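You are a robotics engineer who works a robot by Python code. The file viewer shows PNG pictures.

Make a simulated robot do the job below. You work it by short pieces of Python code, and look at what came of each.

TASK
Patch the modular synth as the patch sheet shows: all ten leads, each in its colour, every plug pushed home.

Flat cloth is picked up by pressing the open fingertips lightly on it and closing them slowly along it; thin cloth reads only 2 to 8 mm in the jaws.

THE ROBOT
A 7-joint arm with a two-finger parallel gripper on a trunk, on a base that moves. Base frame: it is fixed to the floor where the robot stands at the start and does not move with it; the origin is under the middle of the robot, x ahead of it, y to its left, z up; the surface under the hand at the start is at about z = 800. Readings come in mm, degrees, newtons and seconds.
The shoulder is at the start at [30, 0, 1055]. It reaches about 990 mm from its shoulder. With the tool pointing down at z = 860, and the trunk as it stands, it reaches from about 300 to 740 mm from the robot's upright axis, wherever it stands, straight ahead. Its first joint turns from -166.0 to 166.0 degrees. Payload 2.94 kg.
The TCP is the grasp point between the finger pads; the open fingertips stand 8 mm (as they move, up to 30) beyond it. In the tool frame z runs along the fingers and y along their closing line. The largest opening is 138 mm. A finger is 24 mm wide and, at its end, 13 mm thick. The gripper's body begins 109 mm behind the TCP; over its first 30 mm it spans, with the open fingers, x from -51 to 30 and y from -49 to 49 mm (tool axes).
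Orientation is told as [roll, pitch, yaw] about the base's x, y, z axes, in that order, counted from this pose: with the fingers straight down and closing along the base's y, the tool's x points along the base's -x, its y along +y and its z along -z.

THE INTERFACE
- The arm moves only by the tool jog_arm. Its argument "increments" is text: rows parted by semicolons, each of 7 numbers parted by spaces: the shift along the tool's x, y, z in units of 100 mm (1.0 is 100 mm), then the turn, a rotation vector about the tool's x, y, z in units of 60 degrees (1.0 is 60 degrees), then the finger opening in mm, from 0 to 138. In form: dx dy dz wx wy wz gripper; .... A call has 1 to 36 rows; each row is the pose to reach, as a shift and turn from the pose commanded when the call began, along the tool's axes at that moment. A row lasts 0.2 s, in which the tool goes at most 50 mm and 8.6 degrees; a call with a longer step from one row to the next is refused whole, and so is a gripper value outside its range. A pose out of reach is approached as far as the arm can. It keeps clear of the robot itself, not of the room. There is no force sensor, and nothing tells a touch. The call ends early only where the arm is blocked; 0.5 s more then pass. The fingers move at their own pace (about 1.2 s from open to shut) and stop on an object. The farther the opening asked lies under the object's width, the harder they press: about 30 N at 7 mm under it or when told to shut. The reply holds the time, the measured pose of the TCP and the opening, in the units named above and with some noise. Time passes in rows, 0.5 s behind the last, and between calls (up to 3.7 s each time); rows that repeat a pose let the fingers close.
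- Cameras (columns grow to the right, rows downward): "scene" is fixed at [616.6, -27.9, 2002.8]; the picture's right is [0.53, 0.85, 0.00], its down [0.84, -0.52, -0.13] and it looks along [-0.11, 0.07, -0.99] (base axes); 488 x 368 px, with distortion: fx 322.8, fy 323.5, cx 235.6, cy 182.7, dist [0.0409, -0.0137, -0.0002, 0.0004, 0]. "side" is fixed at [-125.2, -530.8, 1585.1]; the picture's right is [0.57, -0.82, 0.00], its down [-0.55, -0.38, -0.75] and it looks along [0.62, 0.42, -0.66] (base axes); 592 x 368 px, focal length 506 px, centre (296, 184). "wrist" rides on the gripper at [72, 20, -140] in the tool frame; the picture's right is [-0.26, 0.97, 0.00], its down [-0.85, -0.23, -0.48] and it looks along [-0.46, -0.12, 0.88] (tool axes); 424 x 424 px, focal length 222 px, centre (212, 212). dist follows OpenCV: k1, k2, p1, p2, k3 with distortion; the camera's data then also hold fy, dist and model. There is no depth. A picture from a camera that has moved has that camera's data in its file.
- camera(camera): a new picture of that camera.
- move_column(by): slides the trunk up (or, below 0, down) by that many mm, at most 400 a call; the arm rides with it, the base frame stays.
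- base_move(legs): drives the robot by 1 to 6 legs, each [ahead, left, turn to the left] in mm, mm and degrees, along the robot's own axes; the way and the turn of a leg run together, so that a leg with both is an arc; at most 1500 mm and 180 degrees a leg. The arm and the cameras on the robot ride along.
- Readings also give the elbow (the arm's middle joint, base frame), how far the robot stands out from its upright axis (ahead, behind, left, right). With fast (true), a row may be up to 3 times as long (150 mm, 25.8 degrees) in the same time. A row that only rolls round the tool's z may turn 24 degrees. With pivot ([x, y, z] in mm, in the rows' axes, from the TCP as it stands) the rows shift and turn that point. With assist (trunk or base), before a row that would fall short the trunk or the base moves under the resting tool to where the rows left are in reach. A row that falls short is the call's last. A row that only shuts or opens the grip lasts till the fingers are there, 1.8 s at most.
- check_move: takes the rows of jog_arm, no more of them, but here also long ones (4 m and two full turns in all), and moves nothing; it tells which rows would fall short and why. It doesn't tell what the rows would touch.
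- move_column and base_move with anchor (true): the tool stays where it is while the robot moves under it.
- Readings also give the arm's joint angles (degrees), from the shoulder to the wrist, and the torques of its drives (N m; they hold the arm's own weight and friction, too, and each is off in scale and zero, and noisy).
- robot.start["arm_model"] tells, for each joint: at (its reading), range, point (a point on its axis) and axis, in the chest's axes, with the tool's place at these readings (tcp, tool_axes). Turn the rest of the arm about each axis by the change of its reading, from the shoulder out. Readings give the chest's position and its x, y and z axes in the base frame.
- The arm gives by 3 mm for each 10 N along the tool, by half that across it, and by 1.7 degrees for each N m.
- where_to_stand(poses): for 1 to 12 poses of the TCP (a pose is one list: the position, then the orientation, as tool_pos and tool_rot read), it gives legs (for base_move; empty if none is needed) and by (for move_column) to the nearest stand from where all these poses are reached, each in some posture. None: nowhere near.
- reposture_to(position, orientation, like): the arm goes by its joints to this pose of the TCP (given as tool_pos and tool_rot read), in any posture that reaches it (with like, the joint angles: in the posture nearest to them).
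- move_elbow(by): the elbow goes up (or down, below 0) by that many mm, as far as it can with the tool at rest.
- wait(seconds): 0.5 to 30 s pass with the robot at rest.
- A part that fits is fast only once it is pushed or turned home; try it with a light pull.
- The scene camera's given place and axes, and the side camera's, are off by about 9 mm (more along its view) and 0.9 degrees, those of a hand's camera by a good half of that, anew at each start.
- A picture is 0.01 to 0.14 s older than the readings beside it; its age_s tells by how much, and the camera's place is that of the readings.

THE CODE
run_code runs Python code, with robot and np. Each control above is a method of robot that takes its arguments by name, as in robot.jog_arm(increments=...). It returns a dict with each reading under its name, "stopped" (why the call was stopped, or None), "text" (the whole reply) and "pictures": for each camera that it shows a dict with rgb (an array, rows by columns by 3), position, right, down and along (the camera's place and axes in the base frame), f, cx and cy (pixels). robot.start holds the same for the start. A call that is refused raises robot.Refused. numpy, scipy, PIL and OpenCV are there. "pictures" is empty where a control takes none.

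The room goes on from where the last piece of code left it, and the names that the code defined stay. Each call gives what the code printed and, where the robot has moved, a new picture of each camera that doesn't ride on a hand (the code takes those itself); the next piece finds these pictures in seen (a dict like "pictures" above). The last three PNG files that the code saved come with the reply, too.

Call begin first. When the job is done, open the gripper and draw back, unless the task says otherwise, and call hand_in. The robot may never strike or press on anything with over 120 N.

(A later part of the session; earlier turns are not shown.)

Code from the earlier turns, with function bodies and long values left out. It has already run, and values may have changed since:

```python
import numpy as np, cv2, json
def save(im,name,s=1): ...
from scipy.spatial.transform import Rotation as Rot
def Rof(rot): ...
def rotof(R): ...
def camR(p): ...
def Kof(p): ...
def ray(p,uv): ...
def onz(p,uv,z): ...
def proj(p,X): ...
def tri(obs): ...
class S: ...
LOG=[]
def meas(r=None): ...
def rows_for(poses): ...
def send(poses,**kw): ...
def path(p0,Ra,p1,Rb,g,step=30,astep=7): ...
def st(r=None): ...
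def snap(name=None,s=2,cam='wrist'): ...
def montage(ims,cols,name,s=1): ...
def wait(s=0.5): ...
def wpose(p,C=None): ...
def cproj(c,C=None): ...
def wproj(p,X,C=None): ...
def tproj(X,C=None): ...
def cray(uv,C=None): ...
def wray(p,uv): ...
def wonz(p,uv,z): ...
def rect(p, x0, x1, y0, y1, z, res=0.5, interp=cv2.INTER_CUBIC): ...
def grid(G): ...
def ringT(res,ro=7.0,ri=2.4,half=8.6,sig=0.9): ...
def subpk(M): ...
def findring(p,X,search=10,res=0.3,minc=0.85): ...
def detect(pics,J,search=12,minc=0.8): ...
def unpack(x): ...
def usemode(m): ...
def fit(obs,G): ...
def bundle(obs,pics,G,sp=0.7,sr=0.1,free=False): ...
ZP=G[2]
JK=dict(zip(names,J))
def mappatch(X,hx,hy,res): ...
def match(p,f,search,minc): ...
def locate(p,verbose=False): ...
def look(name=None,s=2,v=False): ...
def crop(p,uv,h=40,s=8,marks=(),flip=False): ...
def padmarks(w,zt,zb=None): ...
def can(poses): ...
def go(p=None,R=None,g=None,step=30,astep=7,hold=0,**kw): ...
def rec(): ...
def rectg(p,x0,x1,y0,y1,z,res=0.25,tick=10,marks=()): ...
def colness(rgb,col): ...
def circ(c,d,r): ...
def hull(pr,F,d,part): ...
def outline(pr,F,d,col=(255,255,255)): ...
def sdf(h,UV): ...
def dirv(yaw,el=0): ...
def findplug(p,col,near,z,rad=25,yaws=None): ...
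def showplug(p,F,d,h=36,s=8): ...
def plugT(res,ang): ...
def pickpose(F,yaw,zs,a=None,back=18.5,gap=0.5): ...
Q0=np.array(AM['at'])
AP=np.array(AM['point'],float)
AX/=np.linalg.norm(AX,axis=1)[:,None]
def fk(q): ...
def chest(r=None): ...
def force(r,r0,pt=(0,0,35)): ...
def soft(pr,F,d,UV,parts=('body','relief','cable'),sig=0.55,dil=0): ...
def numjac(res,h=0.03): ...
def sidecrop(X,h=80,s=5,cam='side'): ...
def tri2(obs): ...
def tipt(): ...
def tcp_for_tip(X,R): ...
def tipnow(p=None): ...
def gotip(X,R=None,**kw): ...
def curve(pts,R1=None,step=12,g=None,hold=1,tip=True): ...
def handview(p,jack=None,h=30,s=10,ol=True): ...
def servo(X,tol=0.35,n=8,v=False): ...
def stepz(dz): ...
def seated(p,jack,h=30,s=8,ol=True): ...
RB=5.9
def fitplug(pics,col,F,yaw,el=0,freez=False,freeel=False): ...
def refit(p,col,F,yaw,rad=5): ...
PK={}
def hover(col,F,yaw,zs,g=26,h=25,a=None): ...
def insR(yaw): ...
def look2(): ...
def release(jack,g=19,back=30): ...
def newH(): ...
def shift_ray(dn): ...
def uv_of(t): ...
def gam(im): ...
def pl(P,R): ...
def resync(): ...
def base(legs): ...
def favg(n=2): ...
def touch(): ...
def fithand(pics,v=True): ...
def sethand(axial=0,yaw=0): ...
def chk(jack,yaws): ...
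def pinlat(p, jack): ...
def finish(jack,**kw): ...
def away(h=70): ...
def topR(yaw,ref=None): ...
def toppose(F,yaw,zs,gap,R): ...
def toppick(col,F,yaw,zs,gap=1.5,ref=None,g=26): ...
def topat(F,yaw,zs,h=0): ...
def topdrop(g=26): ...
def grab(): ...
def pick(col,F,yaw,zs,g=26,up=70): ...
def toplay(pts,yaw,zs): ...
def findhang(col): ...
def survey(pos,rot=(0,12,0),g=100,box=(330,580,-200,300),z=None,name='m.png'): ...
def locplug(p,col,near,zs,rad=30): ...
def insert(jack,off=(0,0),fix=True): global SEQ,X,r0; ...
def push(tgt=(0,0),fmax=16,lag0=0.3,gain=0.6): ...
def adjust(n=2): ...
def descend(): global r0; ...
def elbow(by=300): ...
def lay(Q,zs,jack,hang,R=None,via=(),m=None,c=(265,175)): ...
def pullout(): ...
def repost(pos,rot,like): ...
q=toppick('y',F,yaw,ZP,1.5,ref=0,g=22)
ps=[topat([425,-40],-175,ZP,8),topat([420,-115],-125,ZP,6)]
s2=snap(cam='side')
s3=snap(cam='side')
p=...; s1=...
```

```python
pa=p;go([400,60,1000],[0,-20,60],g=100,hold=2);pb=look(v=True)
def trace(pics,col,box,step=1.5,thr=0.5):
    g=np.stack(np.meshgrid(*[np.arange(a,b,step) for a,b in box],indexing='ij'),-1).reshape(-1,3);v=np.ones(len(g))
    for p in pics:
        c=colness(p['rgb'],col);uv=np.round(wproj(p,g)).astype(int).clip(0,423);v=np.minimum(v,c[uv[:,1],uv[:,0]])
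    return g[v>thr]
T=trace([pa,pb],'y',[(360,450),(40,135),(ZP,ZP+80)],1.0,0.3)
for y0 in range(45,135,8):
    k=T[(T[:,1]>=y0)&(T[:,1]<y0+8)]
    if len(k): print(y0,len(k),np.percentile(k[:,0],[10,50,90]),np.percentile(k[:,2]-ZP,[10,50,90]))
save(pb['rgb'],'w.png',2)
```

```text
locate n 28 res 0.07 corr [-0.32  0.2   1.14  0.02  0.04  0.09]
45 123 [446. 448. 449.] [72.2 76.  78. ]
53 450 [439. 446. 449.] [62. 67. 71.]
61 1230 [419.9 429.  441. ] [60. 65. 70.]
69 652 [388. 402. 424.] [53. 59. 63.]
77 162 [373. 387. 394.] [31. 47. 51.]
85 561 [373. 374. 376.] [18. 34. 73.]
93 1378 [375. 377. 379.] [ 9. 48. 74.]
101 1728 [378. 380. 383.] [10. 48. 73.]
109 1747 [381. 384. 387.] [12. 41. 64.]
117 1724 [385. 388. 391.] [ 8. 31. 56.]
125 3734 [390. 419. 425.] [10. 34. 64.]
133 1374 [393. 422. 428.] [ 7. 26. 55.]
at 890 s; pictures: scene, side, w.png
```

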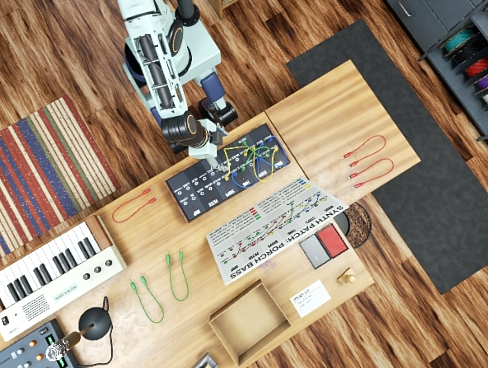

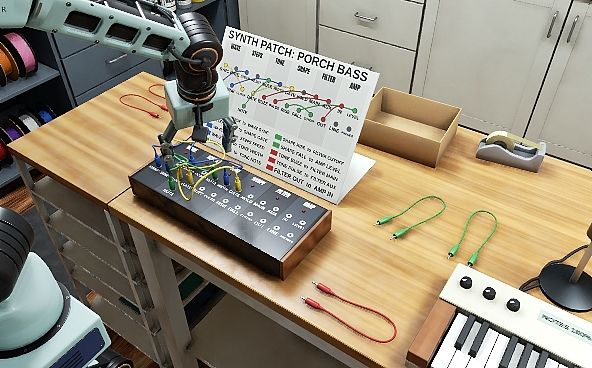

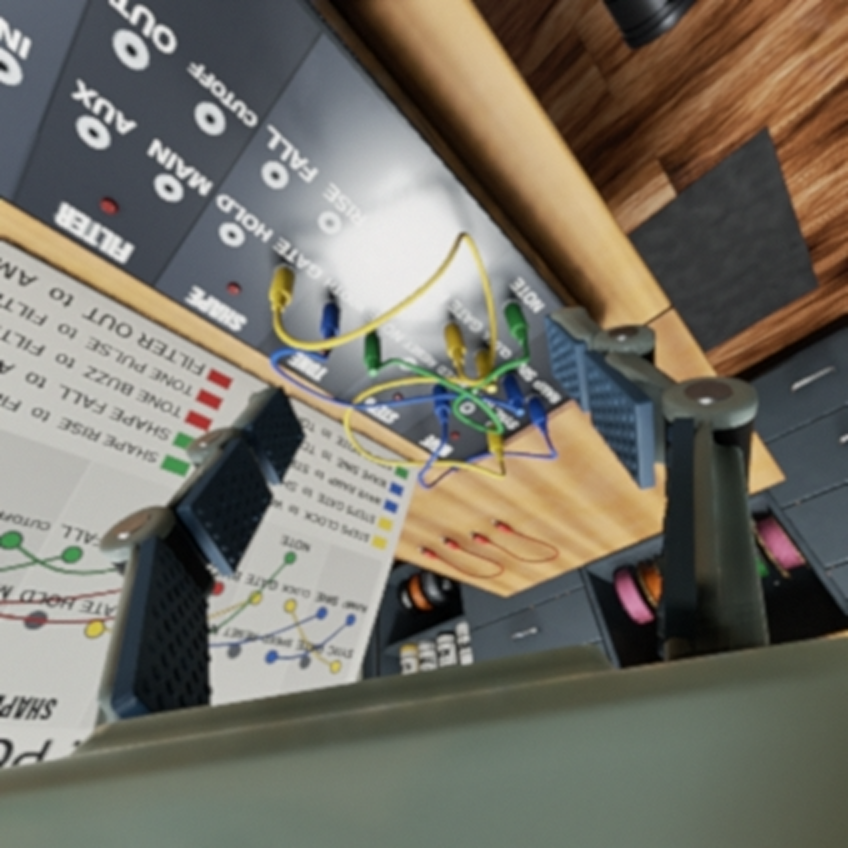

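```python
go([379,99,1010],[0,0,78],g=32,hold=1);go([379,99,ZP+29.7+50],hold=1,step=15);a=look(v=True)
go([379,99,ZP+29.7+8],hold=1,step=8);b=look();go(g=10,hold=1);go(g=0,hold=3);c=look();print(S.last['width'])
montage([crop(q,(212,200),70,4) for q in(a,b,c)],3,'c.png')
if 1<S.last['width']<5:
    z=ZP+29.7-12;curve([[385,102,z+60],[405,108,z+100],[440,112,z+118],[480,115,z+105],[510,115,z+70],[520,115,z+50]],Rof([0,0,90]),tip=False,step=8)
montage([sidecrop([460,90,890],60,6),sidecrop([460,90,890],45,8,'scene')],2,'s.png')
```

```text
locate n 28 res 0.06 corr [ 0.36 -0.98 -0.52 -0.05  0.09 -0.06]
1.4
at 903 s; pictures: scene, side, c.png, s.png
```

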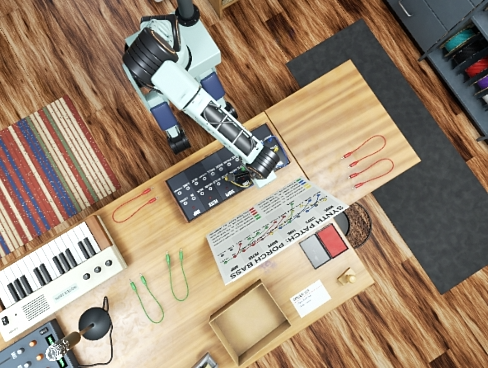

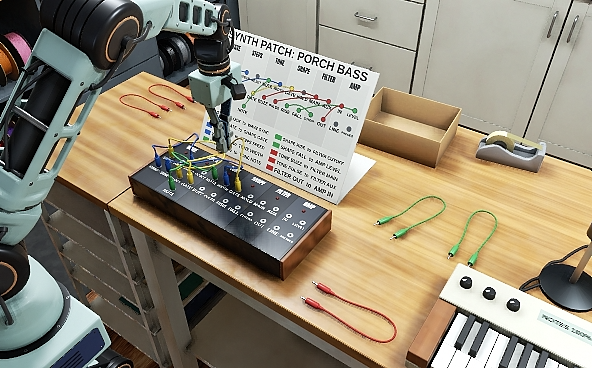

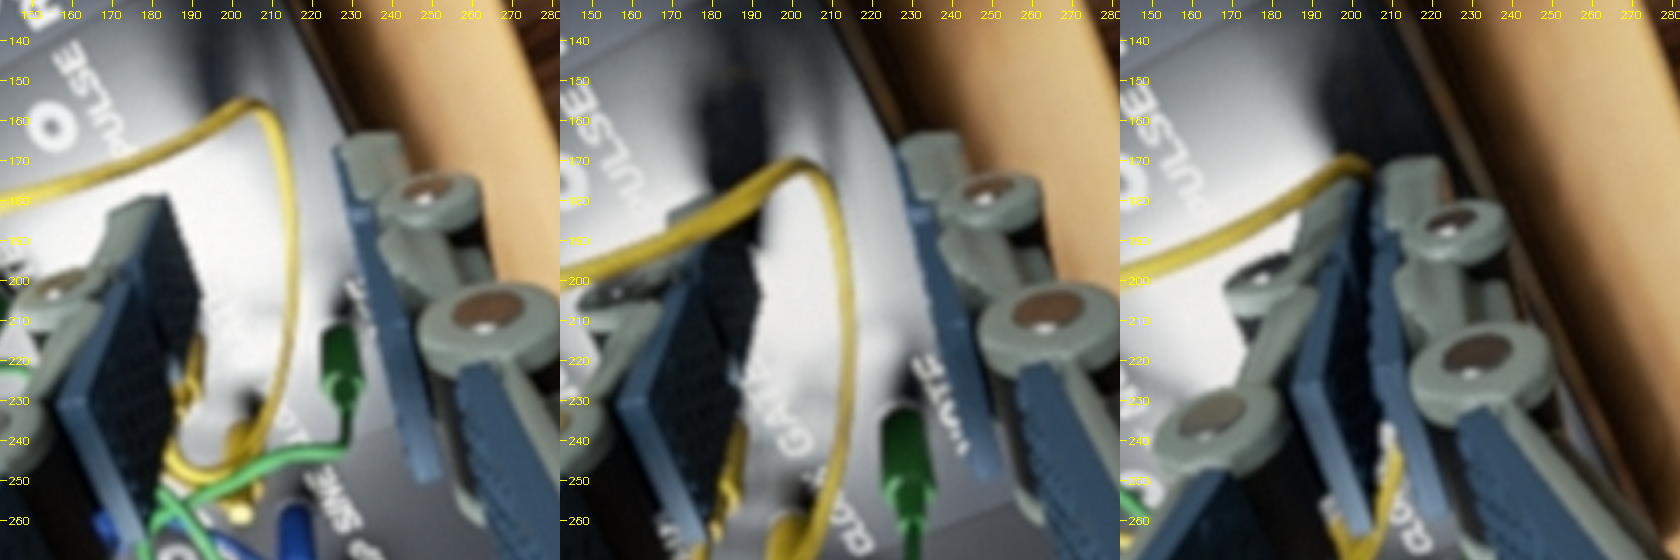

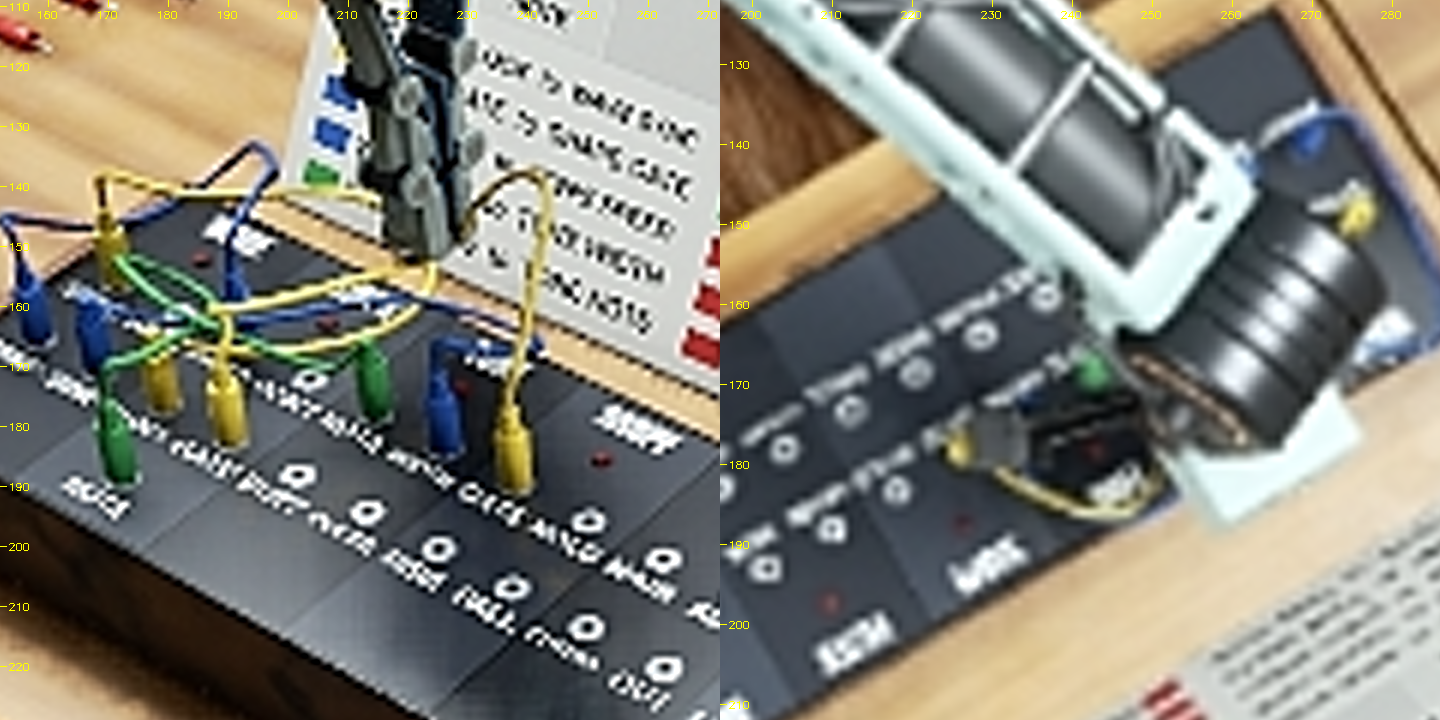

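```python
go(S.p+[0,-5,-12],step=6,hold=1);go(g=16,hold=4);go(S.p+[0,0,80],step=10);wait(2)
p=survey([420,70,1040],box=(330,600,-160,300),g=138);save(sidecrop([460,80,880],60,7),'s.png')
```

```text
locate n 41 res 0.07 corr [ 0.16 -0.32 -1.15  0.05  0.    0.  ]
at 912 s; pictures: scene, side, m.png, s.png
```

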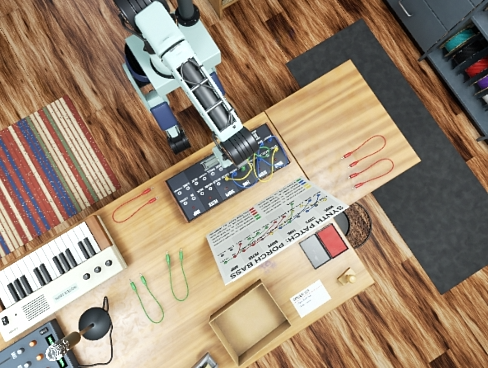

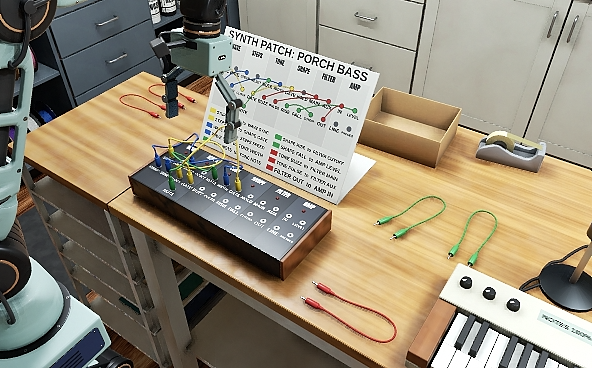

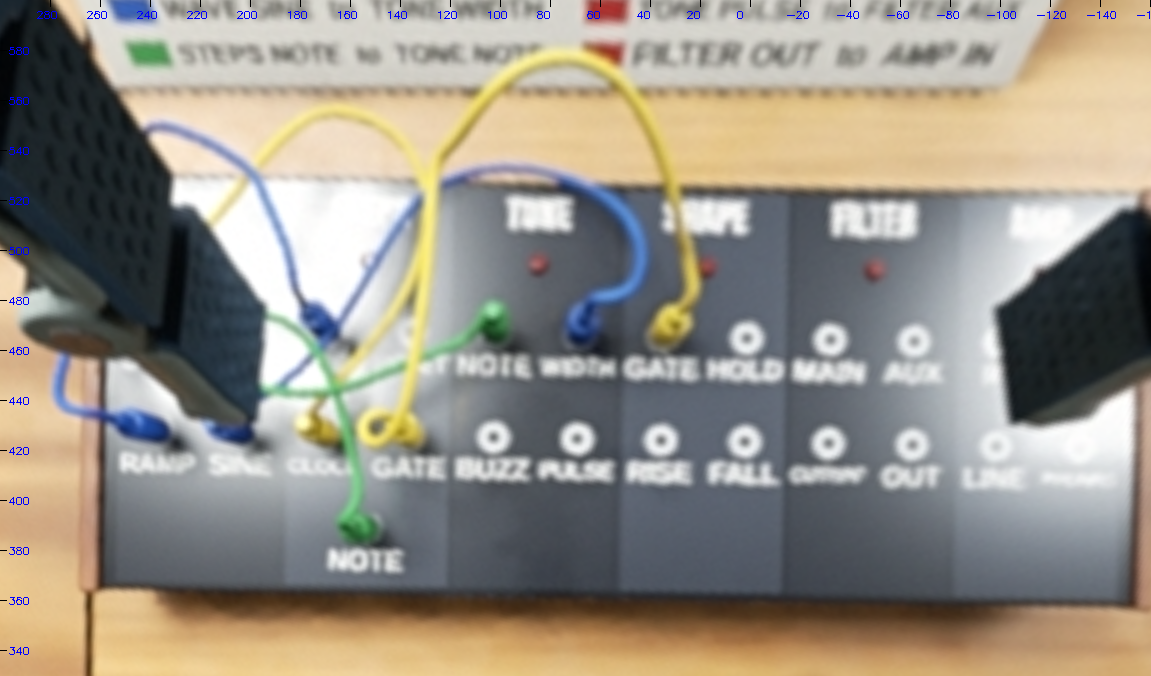

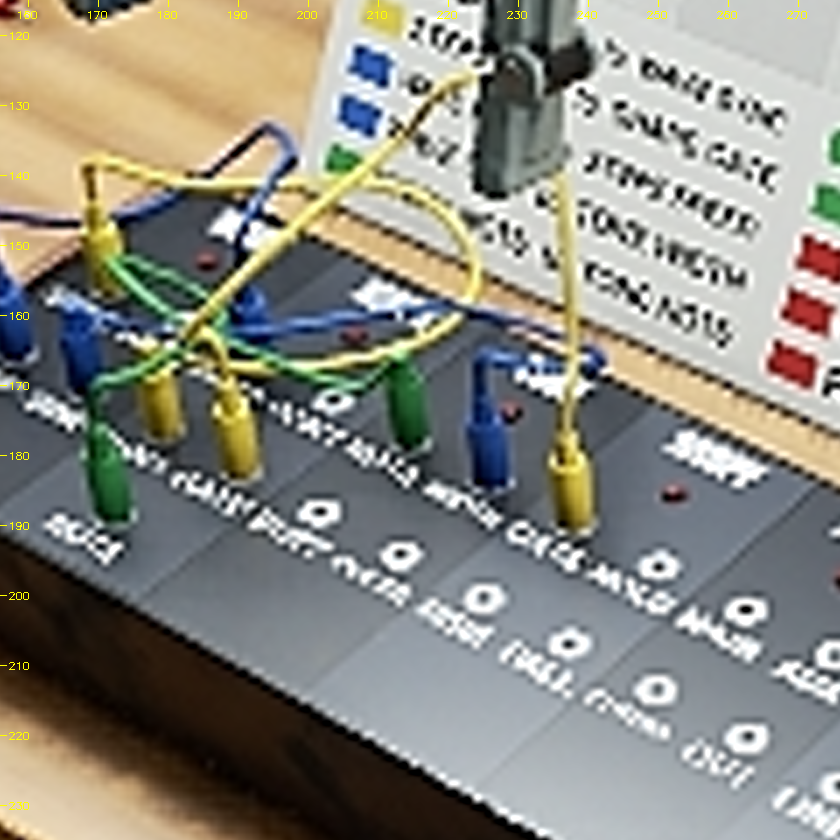

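```python
go([430,40,1080],[0,0,0],g=138);base([[-70,-190,0]])
go([390,-200,1000],[0,0,0]);p=survey([380,-250,930],(0,10,0),g=138,box=(300,560,-450,-150),z=804)
F,yaw=locplug(p,'r',(384,-240),800,12);F2,yaw2=locplug(p,'r',(342,-240),800,12)
P,R=pickpose(F,yaw,800);print(can([(P+[0,0,70],R,26),(P,R,26)]));chk('B4',(0,));chk('A8',(30,60,90));st()
```

```text
None [-98.3, -106.6, 0.2] [362.0, -151.4, 1080.2] [-0.1, -0.1, 0.2] [-99.5, -107.2, 1055.3]
locate: too few 2
plug [ 383.64 -225.86  805.9 ] yaw 88.9 score 0.79 rms 0.14
plug [ 343.   -226.18  805.9 ] yaw 90.4 score 0.86 rms 0.10
(True, 'every row is in reach')
B4 0 every row is in reach
A8 30 every row is in reach
A8 60 every row is in reach
A8 90 every row is in reach
t 919.2 pos [ 378.3 -248.3  929.4] rot [ 0.  10.2 -0.2] w 137.9 | err [-1.7  1.7 -0.6] [ 0.   0.2 -0.2] | q [30.4, 29.8, 18.9, 93.7, -12.3, 68.5, -7.0]
at 919 s; pictures: scene, side, m.png
```

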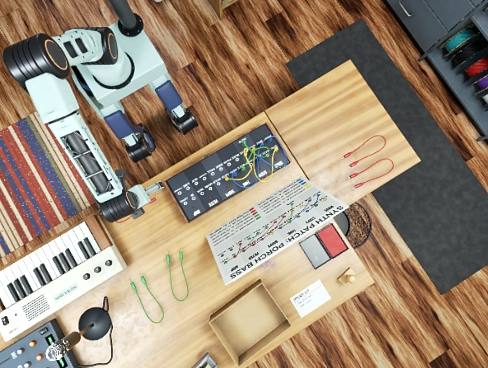

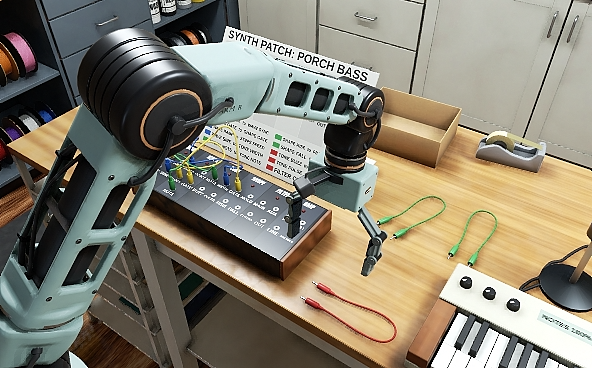

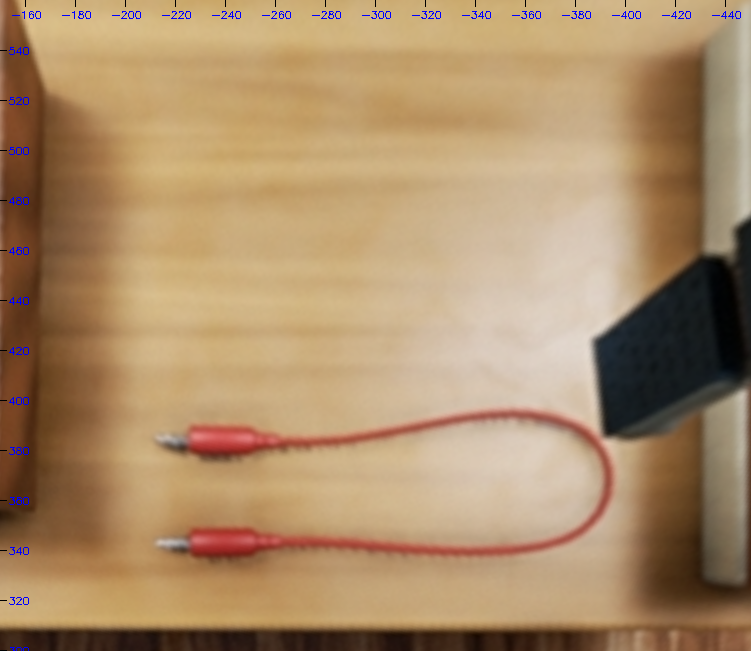

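```python
go([385,-250,930],[0,15,-60],g=26);pick('r',F,yaw,800);assert 10.8<S.last['width']<12.5
curve([[420,-240,880],[450,-250,1030]],Rof([0,5,-60]),step=14)
curve([[440,-200,1150],[415,-135,1140]],insR(0),step=12);wait(4);hang=findhang('r');st()
```

```text
hover [ 384.07 -225.69  805.9 ] yaw 88.7 score 0.79 rms 0.19 14 vis-cmd [-0.17  2.45  0.46]
touch 5: corner-zs 1.07 Ft [ 5.62 -0.61 40.56] dt [0.64 0.01 0.77] back 19.5 score 0.80 rms 0.20 F [0.5  0.86 2.89] loc 4
width 11.6 F [ 0.    0.09 -0.57]
hand fit: axial 2.41 yaw 1.73 tip y 0.81 rms 0.91
t 932.9 pos [ 384.3 -263.2  847.9] rot [  0.   50.2 -90.5] w 11.6 | err [-0.35  0.25  2.09] [ 0.2  -0.   -0.08] | q [46.1, 53.9, 10.7, 81.4, 30.1, 80.4, 38.9]
hang [ 453. -145.  905.] [  38.  -10. -235.] 0.95
t 946.1 pos [ 392.9 -134.3 1191.4] rot [  0.  -39.7   0.2] w 11.6 | err [-0.51  0.33  2.61] [0.3 0.  0.2] | q [-26.6, -17.3, -24.9, 112.8, -10.9, 43.4, 5.6]
at 947 s; pictures: scene, side, c.png, s.png
```

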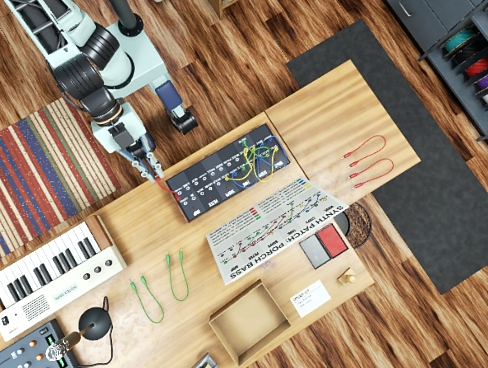

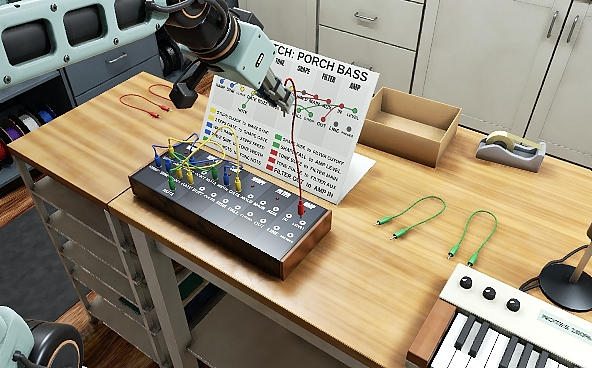

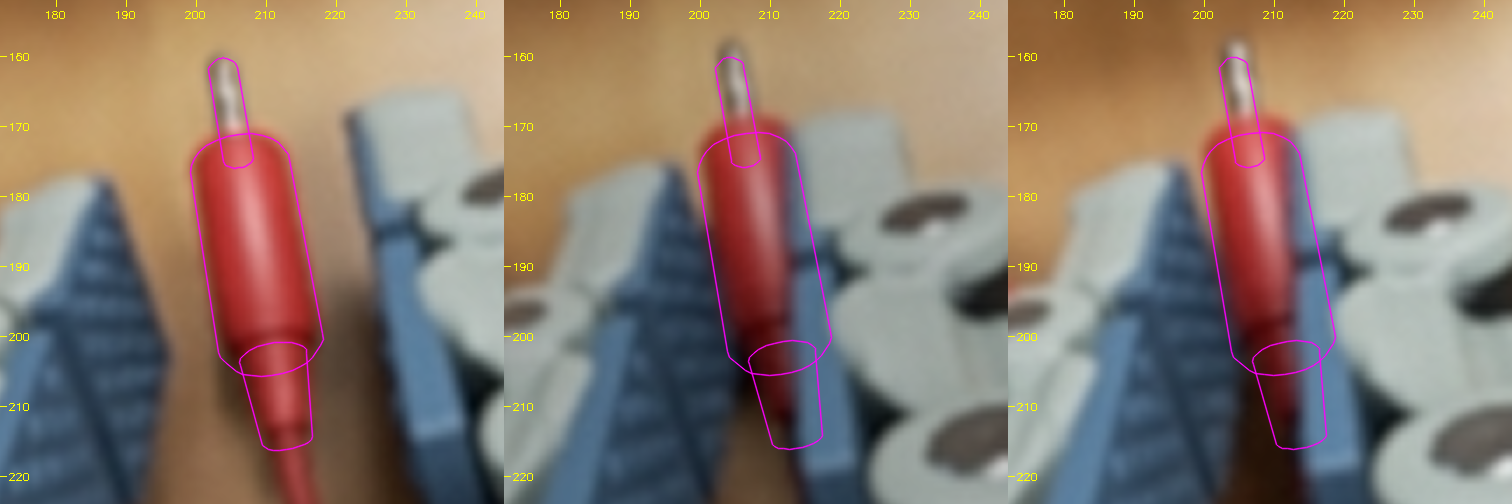

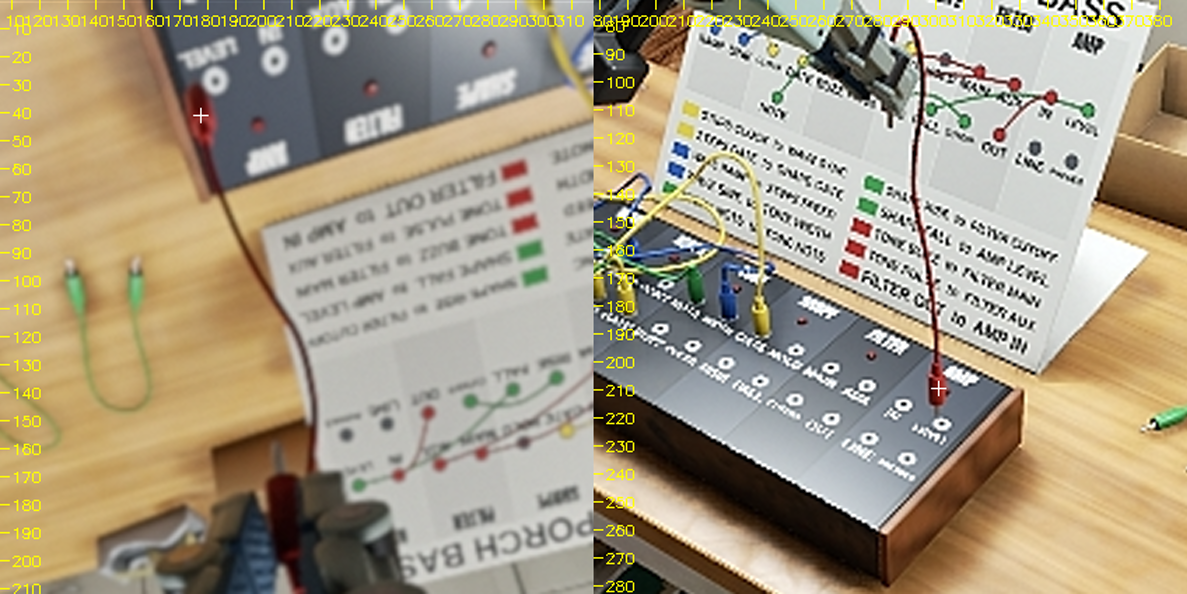

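```python
print(PK['pre']['tR'].T@(PK['post']['tp']-PK['pre']['tp']),PK['post']['loc'])
a,b=[cv2.cvtColor(PK[k]['rgb'][20:140,100:330],cv2.COLOR_RGB2GRAY).astype(np.float32) for k in('pre','post')];print(cv2.phaseCorrelate(a,b))
sethand(2.1,0.8)
p=lay((445,-140),ZP,'B4',hang,insR(0),via=[[405,20,975]],m=(0,1,0),c=(255,175))
```

```text
[-1.24 -0.1  -0.7 ] (4, np.float64(0.14451963835222667), array([-0.68,  0.88,  0.34,  0.01, -0.  ,  0.03]))
((-0.572080043608949, -0.9983945788381092), 0.8293766890631782)
locate n 47 res 0.08 corr [-0.52  0.6   0.43  0.05  0.02  0.04]
t 966.3 pos [403.8 104.1 931.5] rot [ -1.1 -39.9   0.6] w 11.6 | err [-0.43  0.71  0.65] [-0.04 -0.2  -0.1 ] | q [-151.0, -48.6, -97.2, 127.2, -101.6, 67.7, 106.8]
at 966 s; pictures: scene, side, w.png, c.png, s.png
```

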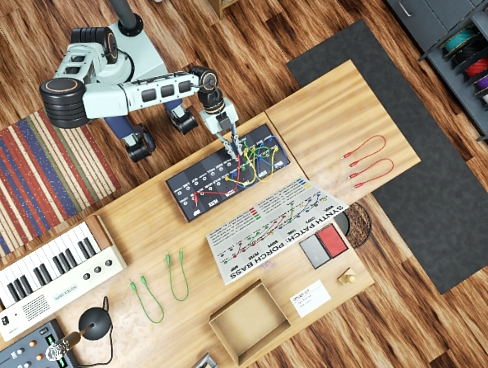

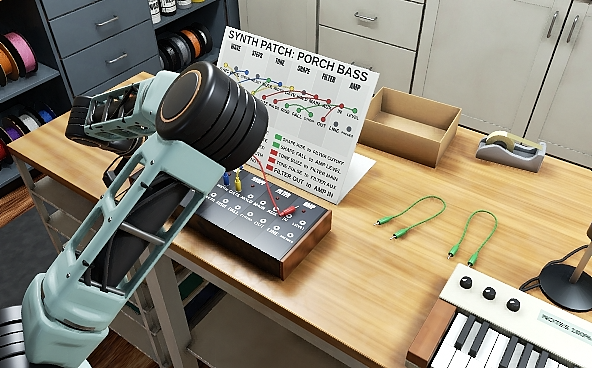

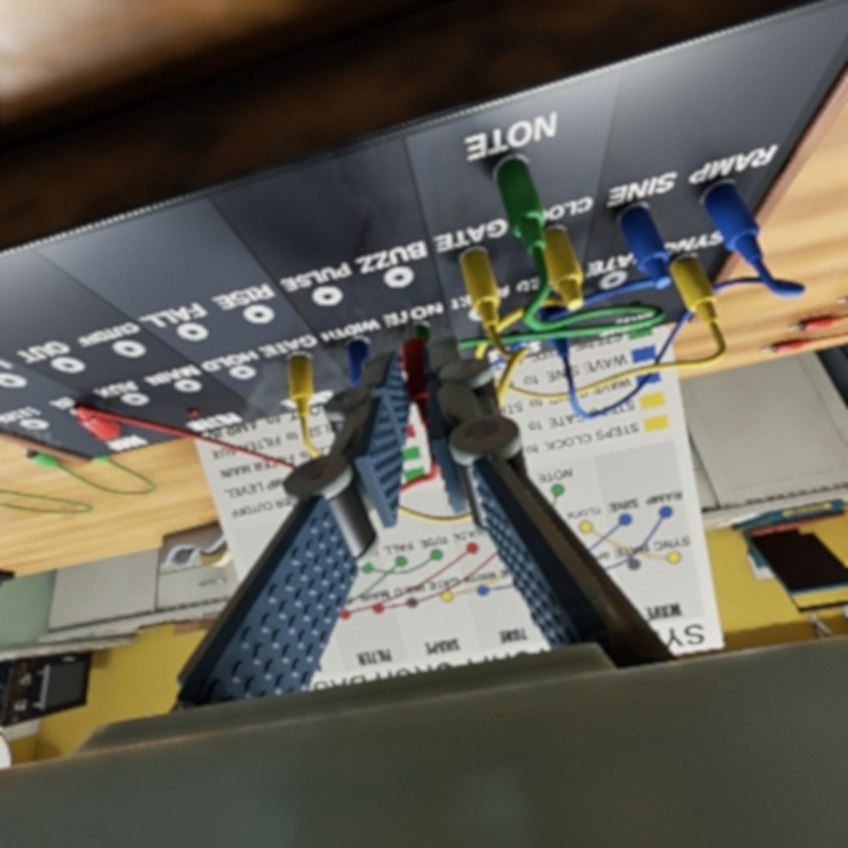

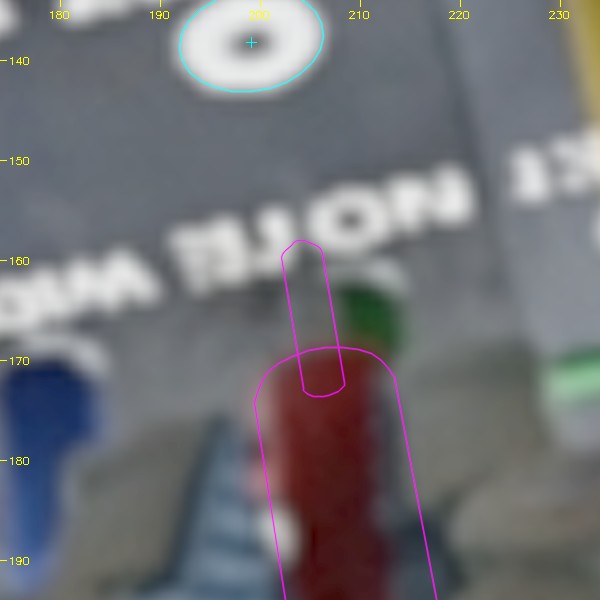

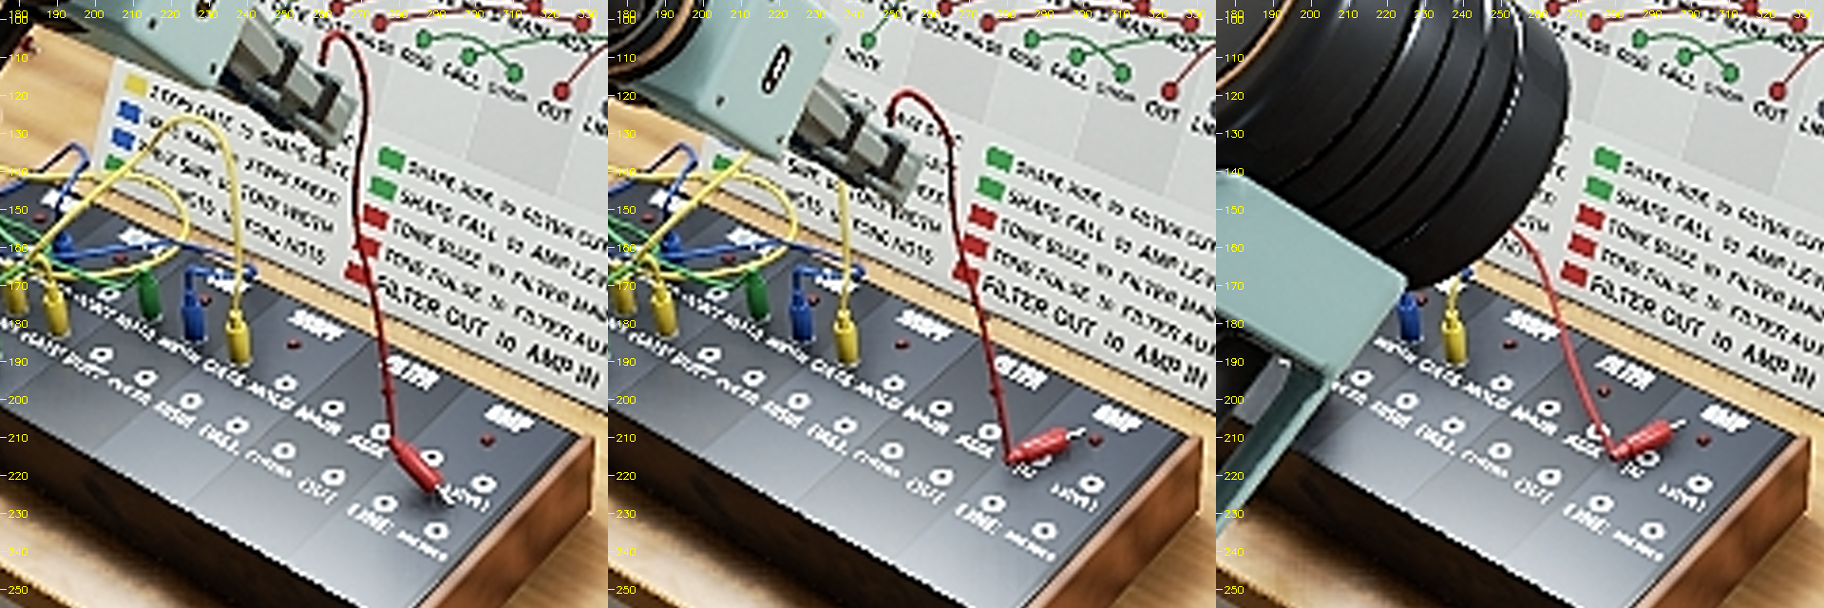

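```python
def gfeat(q):
    R=np.eye(3);t=np.zeros(3);P=[];Ax=[];Rs=[]
    for i in range(7):
        P.append(R@AP[i]+t);Ax.append(R@AX[i]);Ri=Rot.from_rotvec(AX[i]*np.radians(q[i]-Q0[i])).as_matrix();t=R@(AP[i]-Ri@AP[i])+t;R=R@Ri;Rs.append(R)
    g=np.array([0,0,-1.]);return [np.r_[1,np.concatenate([np.cross(g,Ax[i])@Rs[k] for k in range(i,7)])] for i in range(7)]
seenq=set();DQ=[]
for l in LOG:
    k=tuple(np.round(np.array(l[6])/1.5).astype(int))
    if k not in seenq: seenq.add(k);DQ.append((gfeat(l[6]),l[7]))
GW=[]
for i in range(7):
    B=np.array([d[0][i] for d in DQ]);y=np.array([d[1][i] for d in DQ]);w=np.ones(len(y))
    for it in range(8):
        c=np.linalg.solve(B.T@(B*w[:,None])+1e-3*np.eye(B.shape[1]),B.T@(y*w));e=y-B@c;s=1.48*np.median(np.abs(e));w=1/(1+(e/(2*s))**2)
    GW.append(c);print(i,len(y),'sigma %.2f'%s)
def tres(r): return np.array(r['joint torques'])-np.array([f@c for f,c in zip(gfeat(r['joint angles']),GW)])
def force(r,r0,pt=(0,0,35)):
    p,R,P,Ax=fk(r['joint angles']);X_=p+R@np.array(pt);Jv=np.cross(Ax,X_-P)/1000
    dt=tres(r)-tres(r0);w=np.array([1,0.6,1,1,2.5,2.5,2.5])
    return chest(r)[1]@(-np.linalg.lstsq(Jv*w[:,None],dt*w,rcond=None)[0])
_pinlat=pinlat
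def pinlat(p,jack):
    dy,dip=_pinlat(p,jack);return (dy if dip>60 else 0.),dip
if finish('B4'):
    away();go(S.p+[10,-40,50],[0,-10,0]);p=survey([450,-70,1020]);F,yaw=locplug(p,'r',(475,-100),ZP,40);st()
```

```text
0 402 sigma 0.34
1 402 sigma 0.69
2 402 sigma 0.25
3 402 sigma 0.39
4 402 sigma 0.11
5 402 sigma 0.17
6 402 sigma 0.04
pin lateral 0.14 dip 130 [ 0.41 -0.19  2.25] n 40
entry [[0.4, -0.2, 1.1, -0.4, -0.1], [0.5, -0.2, 0.1, -1.1, -0.3], [0.5, -0.2, -1.0, -1.1, -0.6], [-0.2, 0.1, -0.9, -0.2, 0.3], [-0.2, 0.1, -0.9, 1.3, 1.1], [-0.7, -0.6, -2.7, -1.0, 0.1]]
u -0.7 -0.7 -0.7 -0.7 -0.7 -0.7 -0.7 -0.7 -0.7 -0.7 -0.7 -0.7 -0.7 -0.7 -0.6 -0.4 -0.2 -0.1 -0.1 -0.0
v -0.6 -0.6 -0.6 -0.6 -0.6 -0.6 -0.6 -0.5 -0.5 -0.5 -0.5 -0.5 -0.5 -0.5 -0.5 -0.4 -0.3 -0.3 -0.3 -0.3
depth -2.7 -3.5 -4.5 -4.5 -5.9 -7.0 -7.4 -8.2 -8.5 -8.7 -9.2 -9.4 -12.1 -12.7 -13.6 -13.6 -13.6 -13.6 -13.6 -13.6
Fz 2 2 1 2 2 2 3 5 7 7 8 9 7 7 8 12 14 13 16 18
last [ -0.04  -0.31 -13.64   3.85  -0.07  17.66   9.14] w 11.6 OK
after release F [ 0.43  0.06 -0.97]
locate n 41 res 0.07 corr [-0.01  0.34  0.51 -0.03  0.01  0.03]
plug [ 480.99 -100.32  863.87] yaw -22.1 score 0.55 rms 0.26
t 988.3 pos [ 449.   -68.5 1020.1] rot [ 0.1 11.8  0.2] w 100.0 | err [-1.   1.5  0.1] [ 0.1  -0.2   0.18] | q [-146.2, -59.6, -95.4, 69.8, -52.4, 105.2, 37.5]
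at 988 s; pictures: scene, side, c.png, w.png, m.png
```

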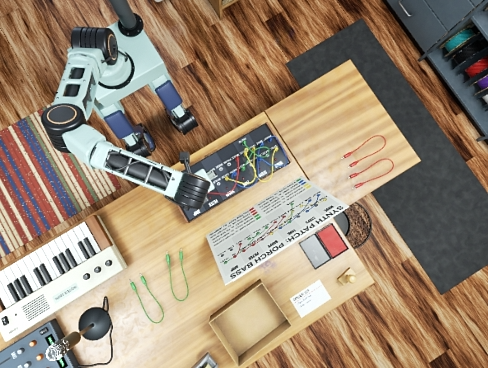

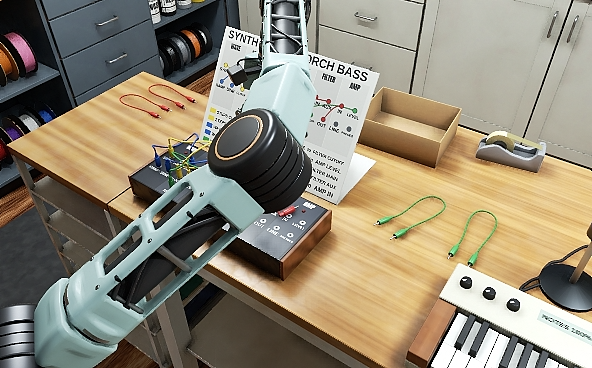

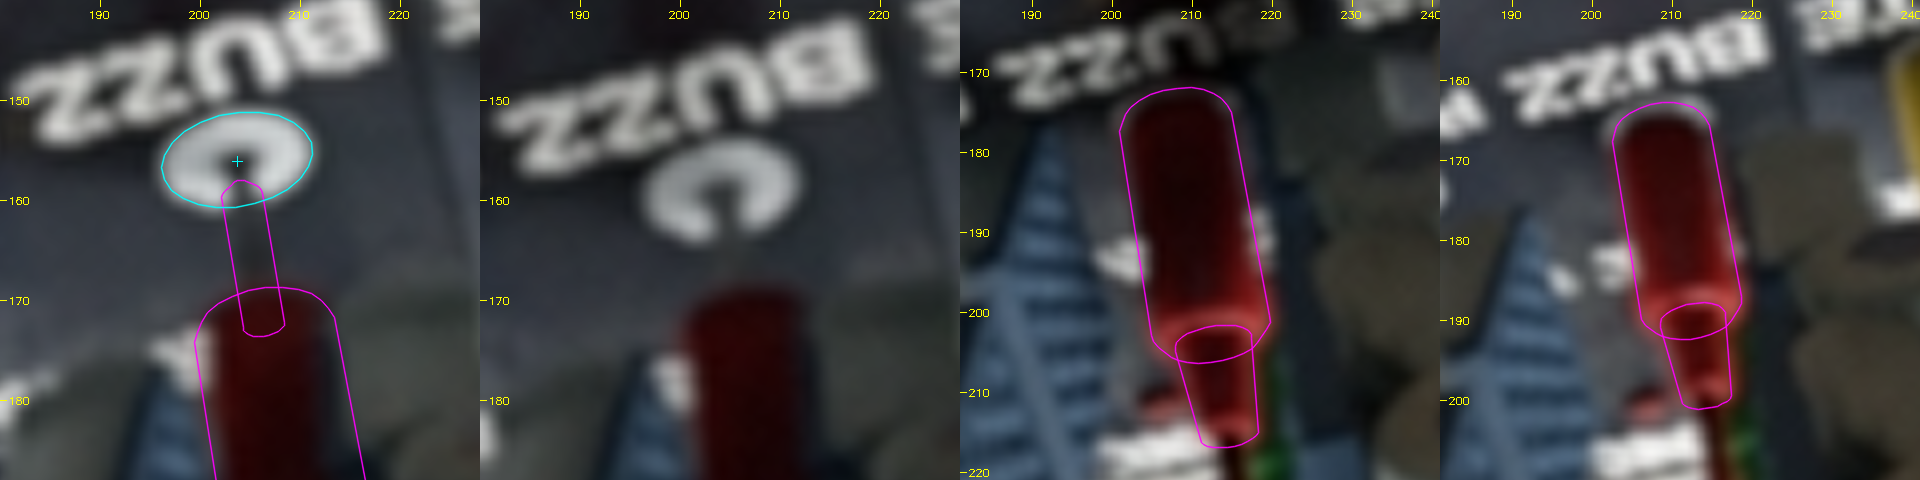

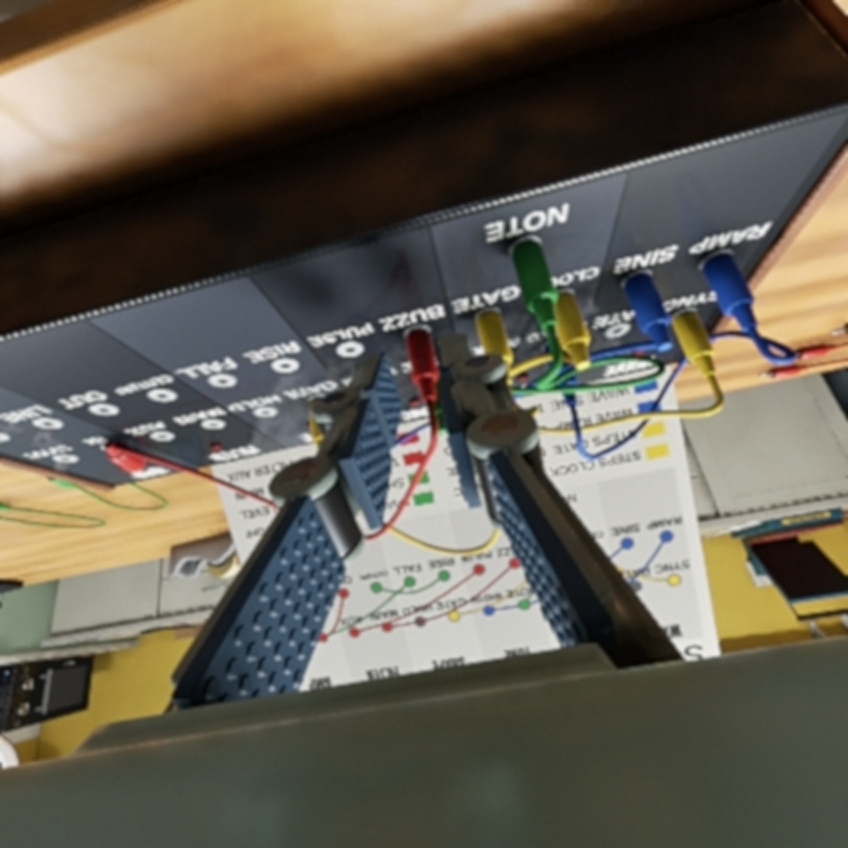

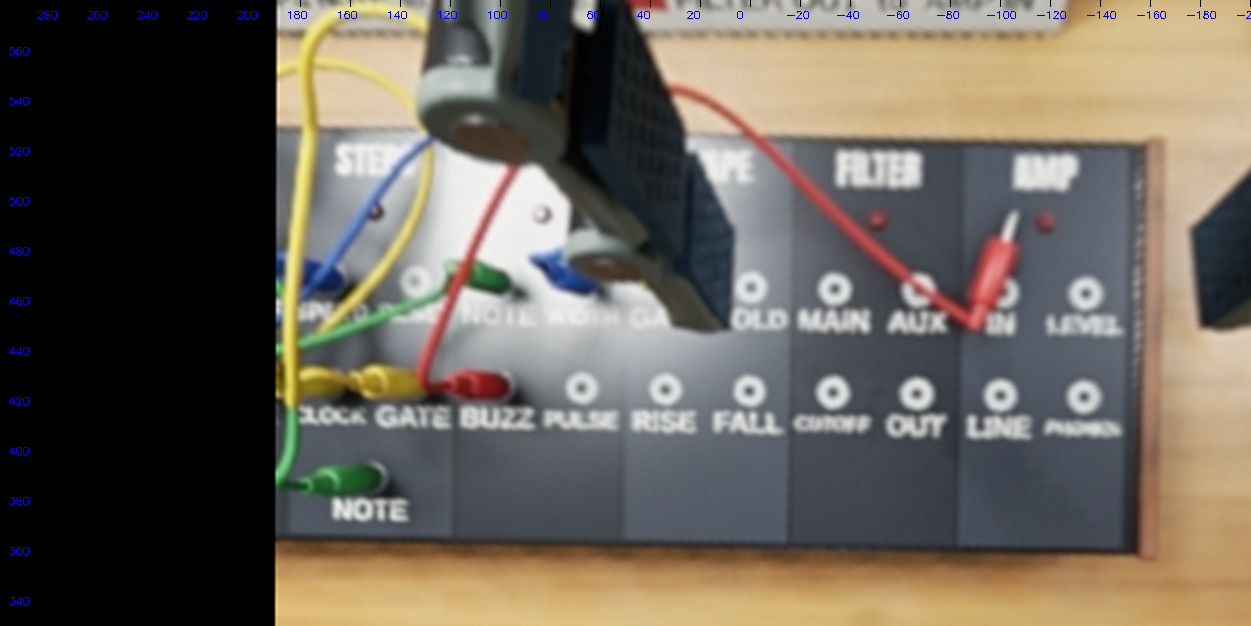

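```python
def nominal(pos=(430,-100,1180)):
    go(pos,[0,0,0],g=26);c=chest()[0];a=-np.degrees(np.arctan2(pos[1]-c[1],pos[0]-c[0]));repost(pos,[0,0,0],[a,15,0,75,0,88,-a])
nominal()
q=toppick('r',F,yaw,ZP,4.0,ref=0,g=20);save(crop(q,(210,190),50,7),'c.png');assert 10<S.last['width']<13
go(S.p+[0,0,4]);ps=[topat([462,-118],-70,ZP,5),topat([437,-122],-115,ZP,5)]
for P,R in ps: go(P,R,step=7,astep=4)
p=look();go(S.p+[0,0,-4.5-(p['tp']-S.p)[2]],hold=1);topdrop();wait(2);p=look(v=True)
F,yaw=locplug(p,'r',(443,-110),ZP,30);save(sidecrop([470,-20,870],70,6),'s.png');save(rectg(p,340,580,-200,100,ZP+4,0.4,20),'m.png');st()
P,R=pickpose(F,yaw,ZP);print(can([(P+[0,0,70],R,26),(P,R,26)]))
```

```text
t 995.5 pos [ 429.3 -101.8 1180. ] rot [-0.3  0.1 -0.1] w 26.2 | err [-0.7 -1.8  0. ] [-0.3  0.1 -0.1] | q [-0.2, 20.1, 0.5, 64.0, -0.5, 96.0, 1.1]
None
top [ 481.53 -100.65  863.87] -22.727987738230308 0.7348937 0.23040086882493754 [-1.26  1.18 -0.78]
F [ 0.47 -0.33 -0.5 ]
width 8.6
Traceback (most recent call last):
  File "code90", line 4, in <module>
    q=toppick('r',F,yaw,ZP,4.0,ref=0,g=20);save(crop(q,(210,190),50,7),'c.png');assert 10<S.last['width']<13
                                                                                       ^^^^^^^^^^^^^^^^^^^^^
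AssertionError
at 1002 s; pictures: scene, side, c.png
```

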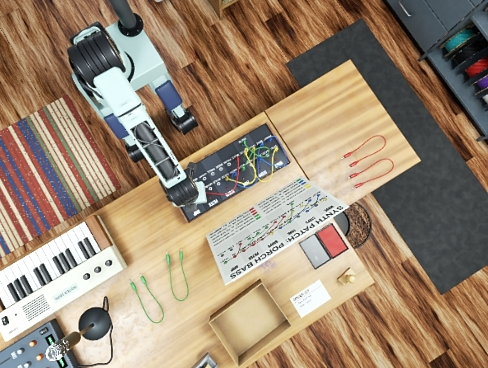

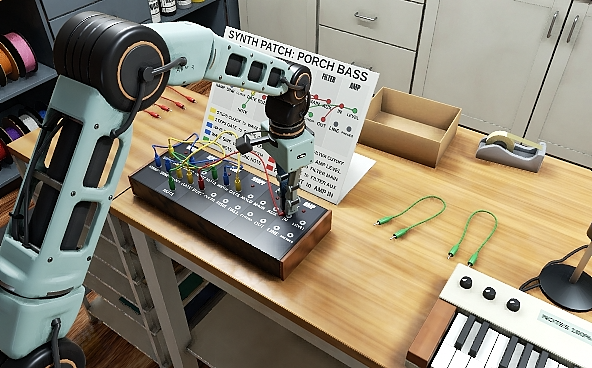

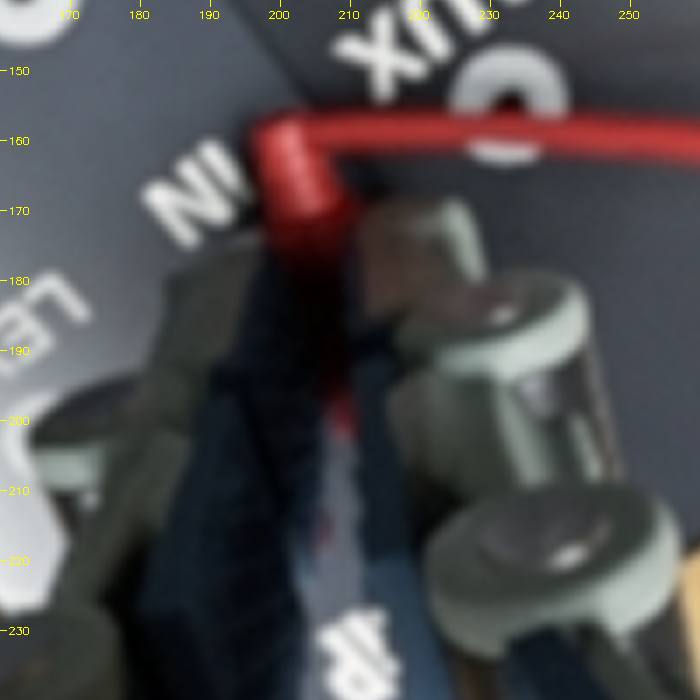

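```python
go(g=20,hold=3);p=look();print('tips above panel',p['tp'][2]-29.7-ZP);F,yaw,sc_,e=refit(p,'r',np.array([481.5,-100.6,ZP+RB]),-22.7,5);print(F,yaw,sc_)
go(S.p+[0,0,1.3-(p['tp'][2]-29.7-ZP)],hold=1);go(g=14,hold=1);go(g=3,hold=3);q=look();print(S.last['width'],q['tp'][2]-29.7-ZP);assert 10<S.last['width']<13
PK.update(tF=q['tR'].T@(F-q['tp']),td=q['tR'].T@dirv(yaw),tz=S.p[2]-ZP)
go(S.p+[0,0,4]);ps=[topat([462,-118],-70,ZP,5),topat([437,-122],-115,ZP,5)]
for P,R in ps: go(P,R,step=7,astep=4)
p=look();go(S.p+[0,0,1.5-(p['tp'][2]-29.7-ZP)],hold=1);topdrop();wait(2);p=look(v=True)
F,yaw=locplug(p,'r',(443,-110),ZP,30);save(sidecrop([470,-20,870],70,6),'s.png');save(rectg(p,340,580,-200,100,ZP+4,0.4,20),'m.png');st()
P,R=pickpose(F,yaw,ZP);print(can([(P+[0,0,70],R,26),(P,R,26)]))
```

```text
tips above panel 5.348833563007247
[ 480.97 -100.42  863.87] -24.131777779541288 0.72076267
11.8 1.4182371367869564
locate n 27 res 0.05 corr [ 0.69  0.43  0.48  0.02 -0.04 -0.05]
plug [ 437.64 -122.29  863.87] yaw -110.6 score 0.81 rms 0.16
t 1017.1 pos [ 441.1 -111.   927.7] rot [   0.2    0.2 -113.4] w 25.7 | err [-0.32  0.97 -0.65] [ 0.1  -0.26  0.03] | q [-17.6, 29.5, -24.8, 94.8, 14.1, 58.5, 102.1]
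(False, 'would fall short: row 1, 2 (row 1: joint 2, 7 at its end (1 is at the shoulder); short by 15.0 mm and 73.0 degrees; another posture of the arm reaches the last pose; with assist the robot looks for a place from which the rows are in reach)')
at 1017 s; pictures: scene, side, s.png, m.png
```

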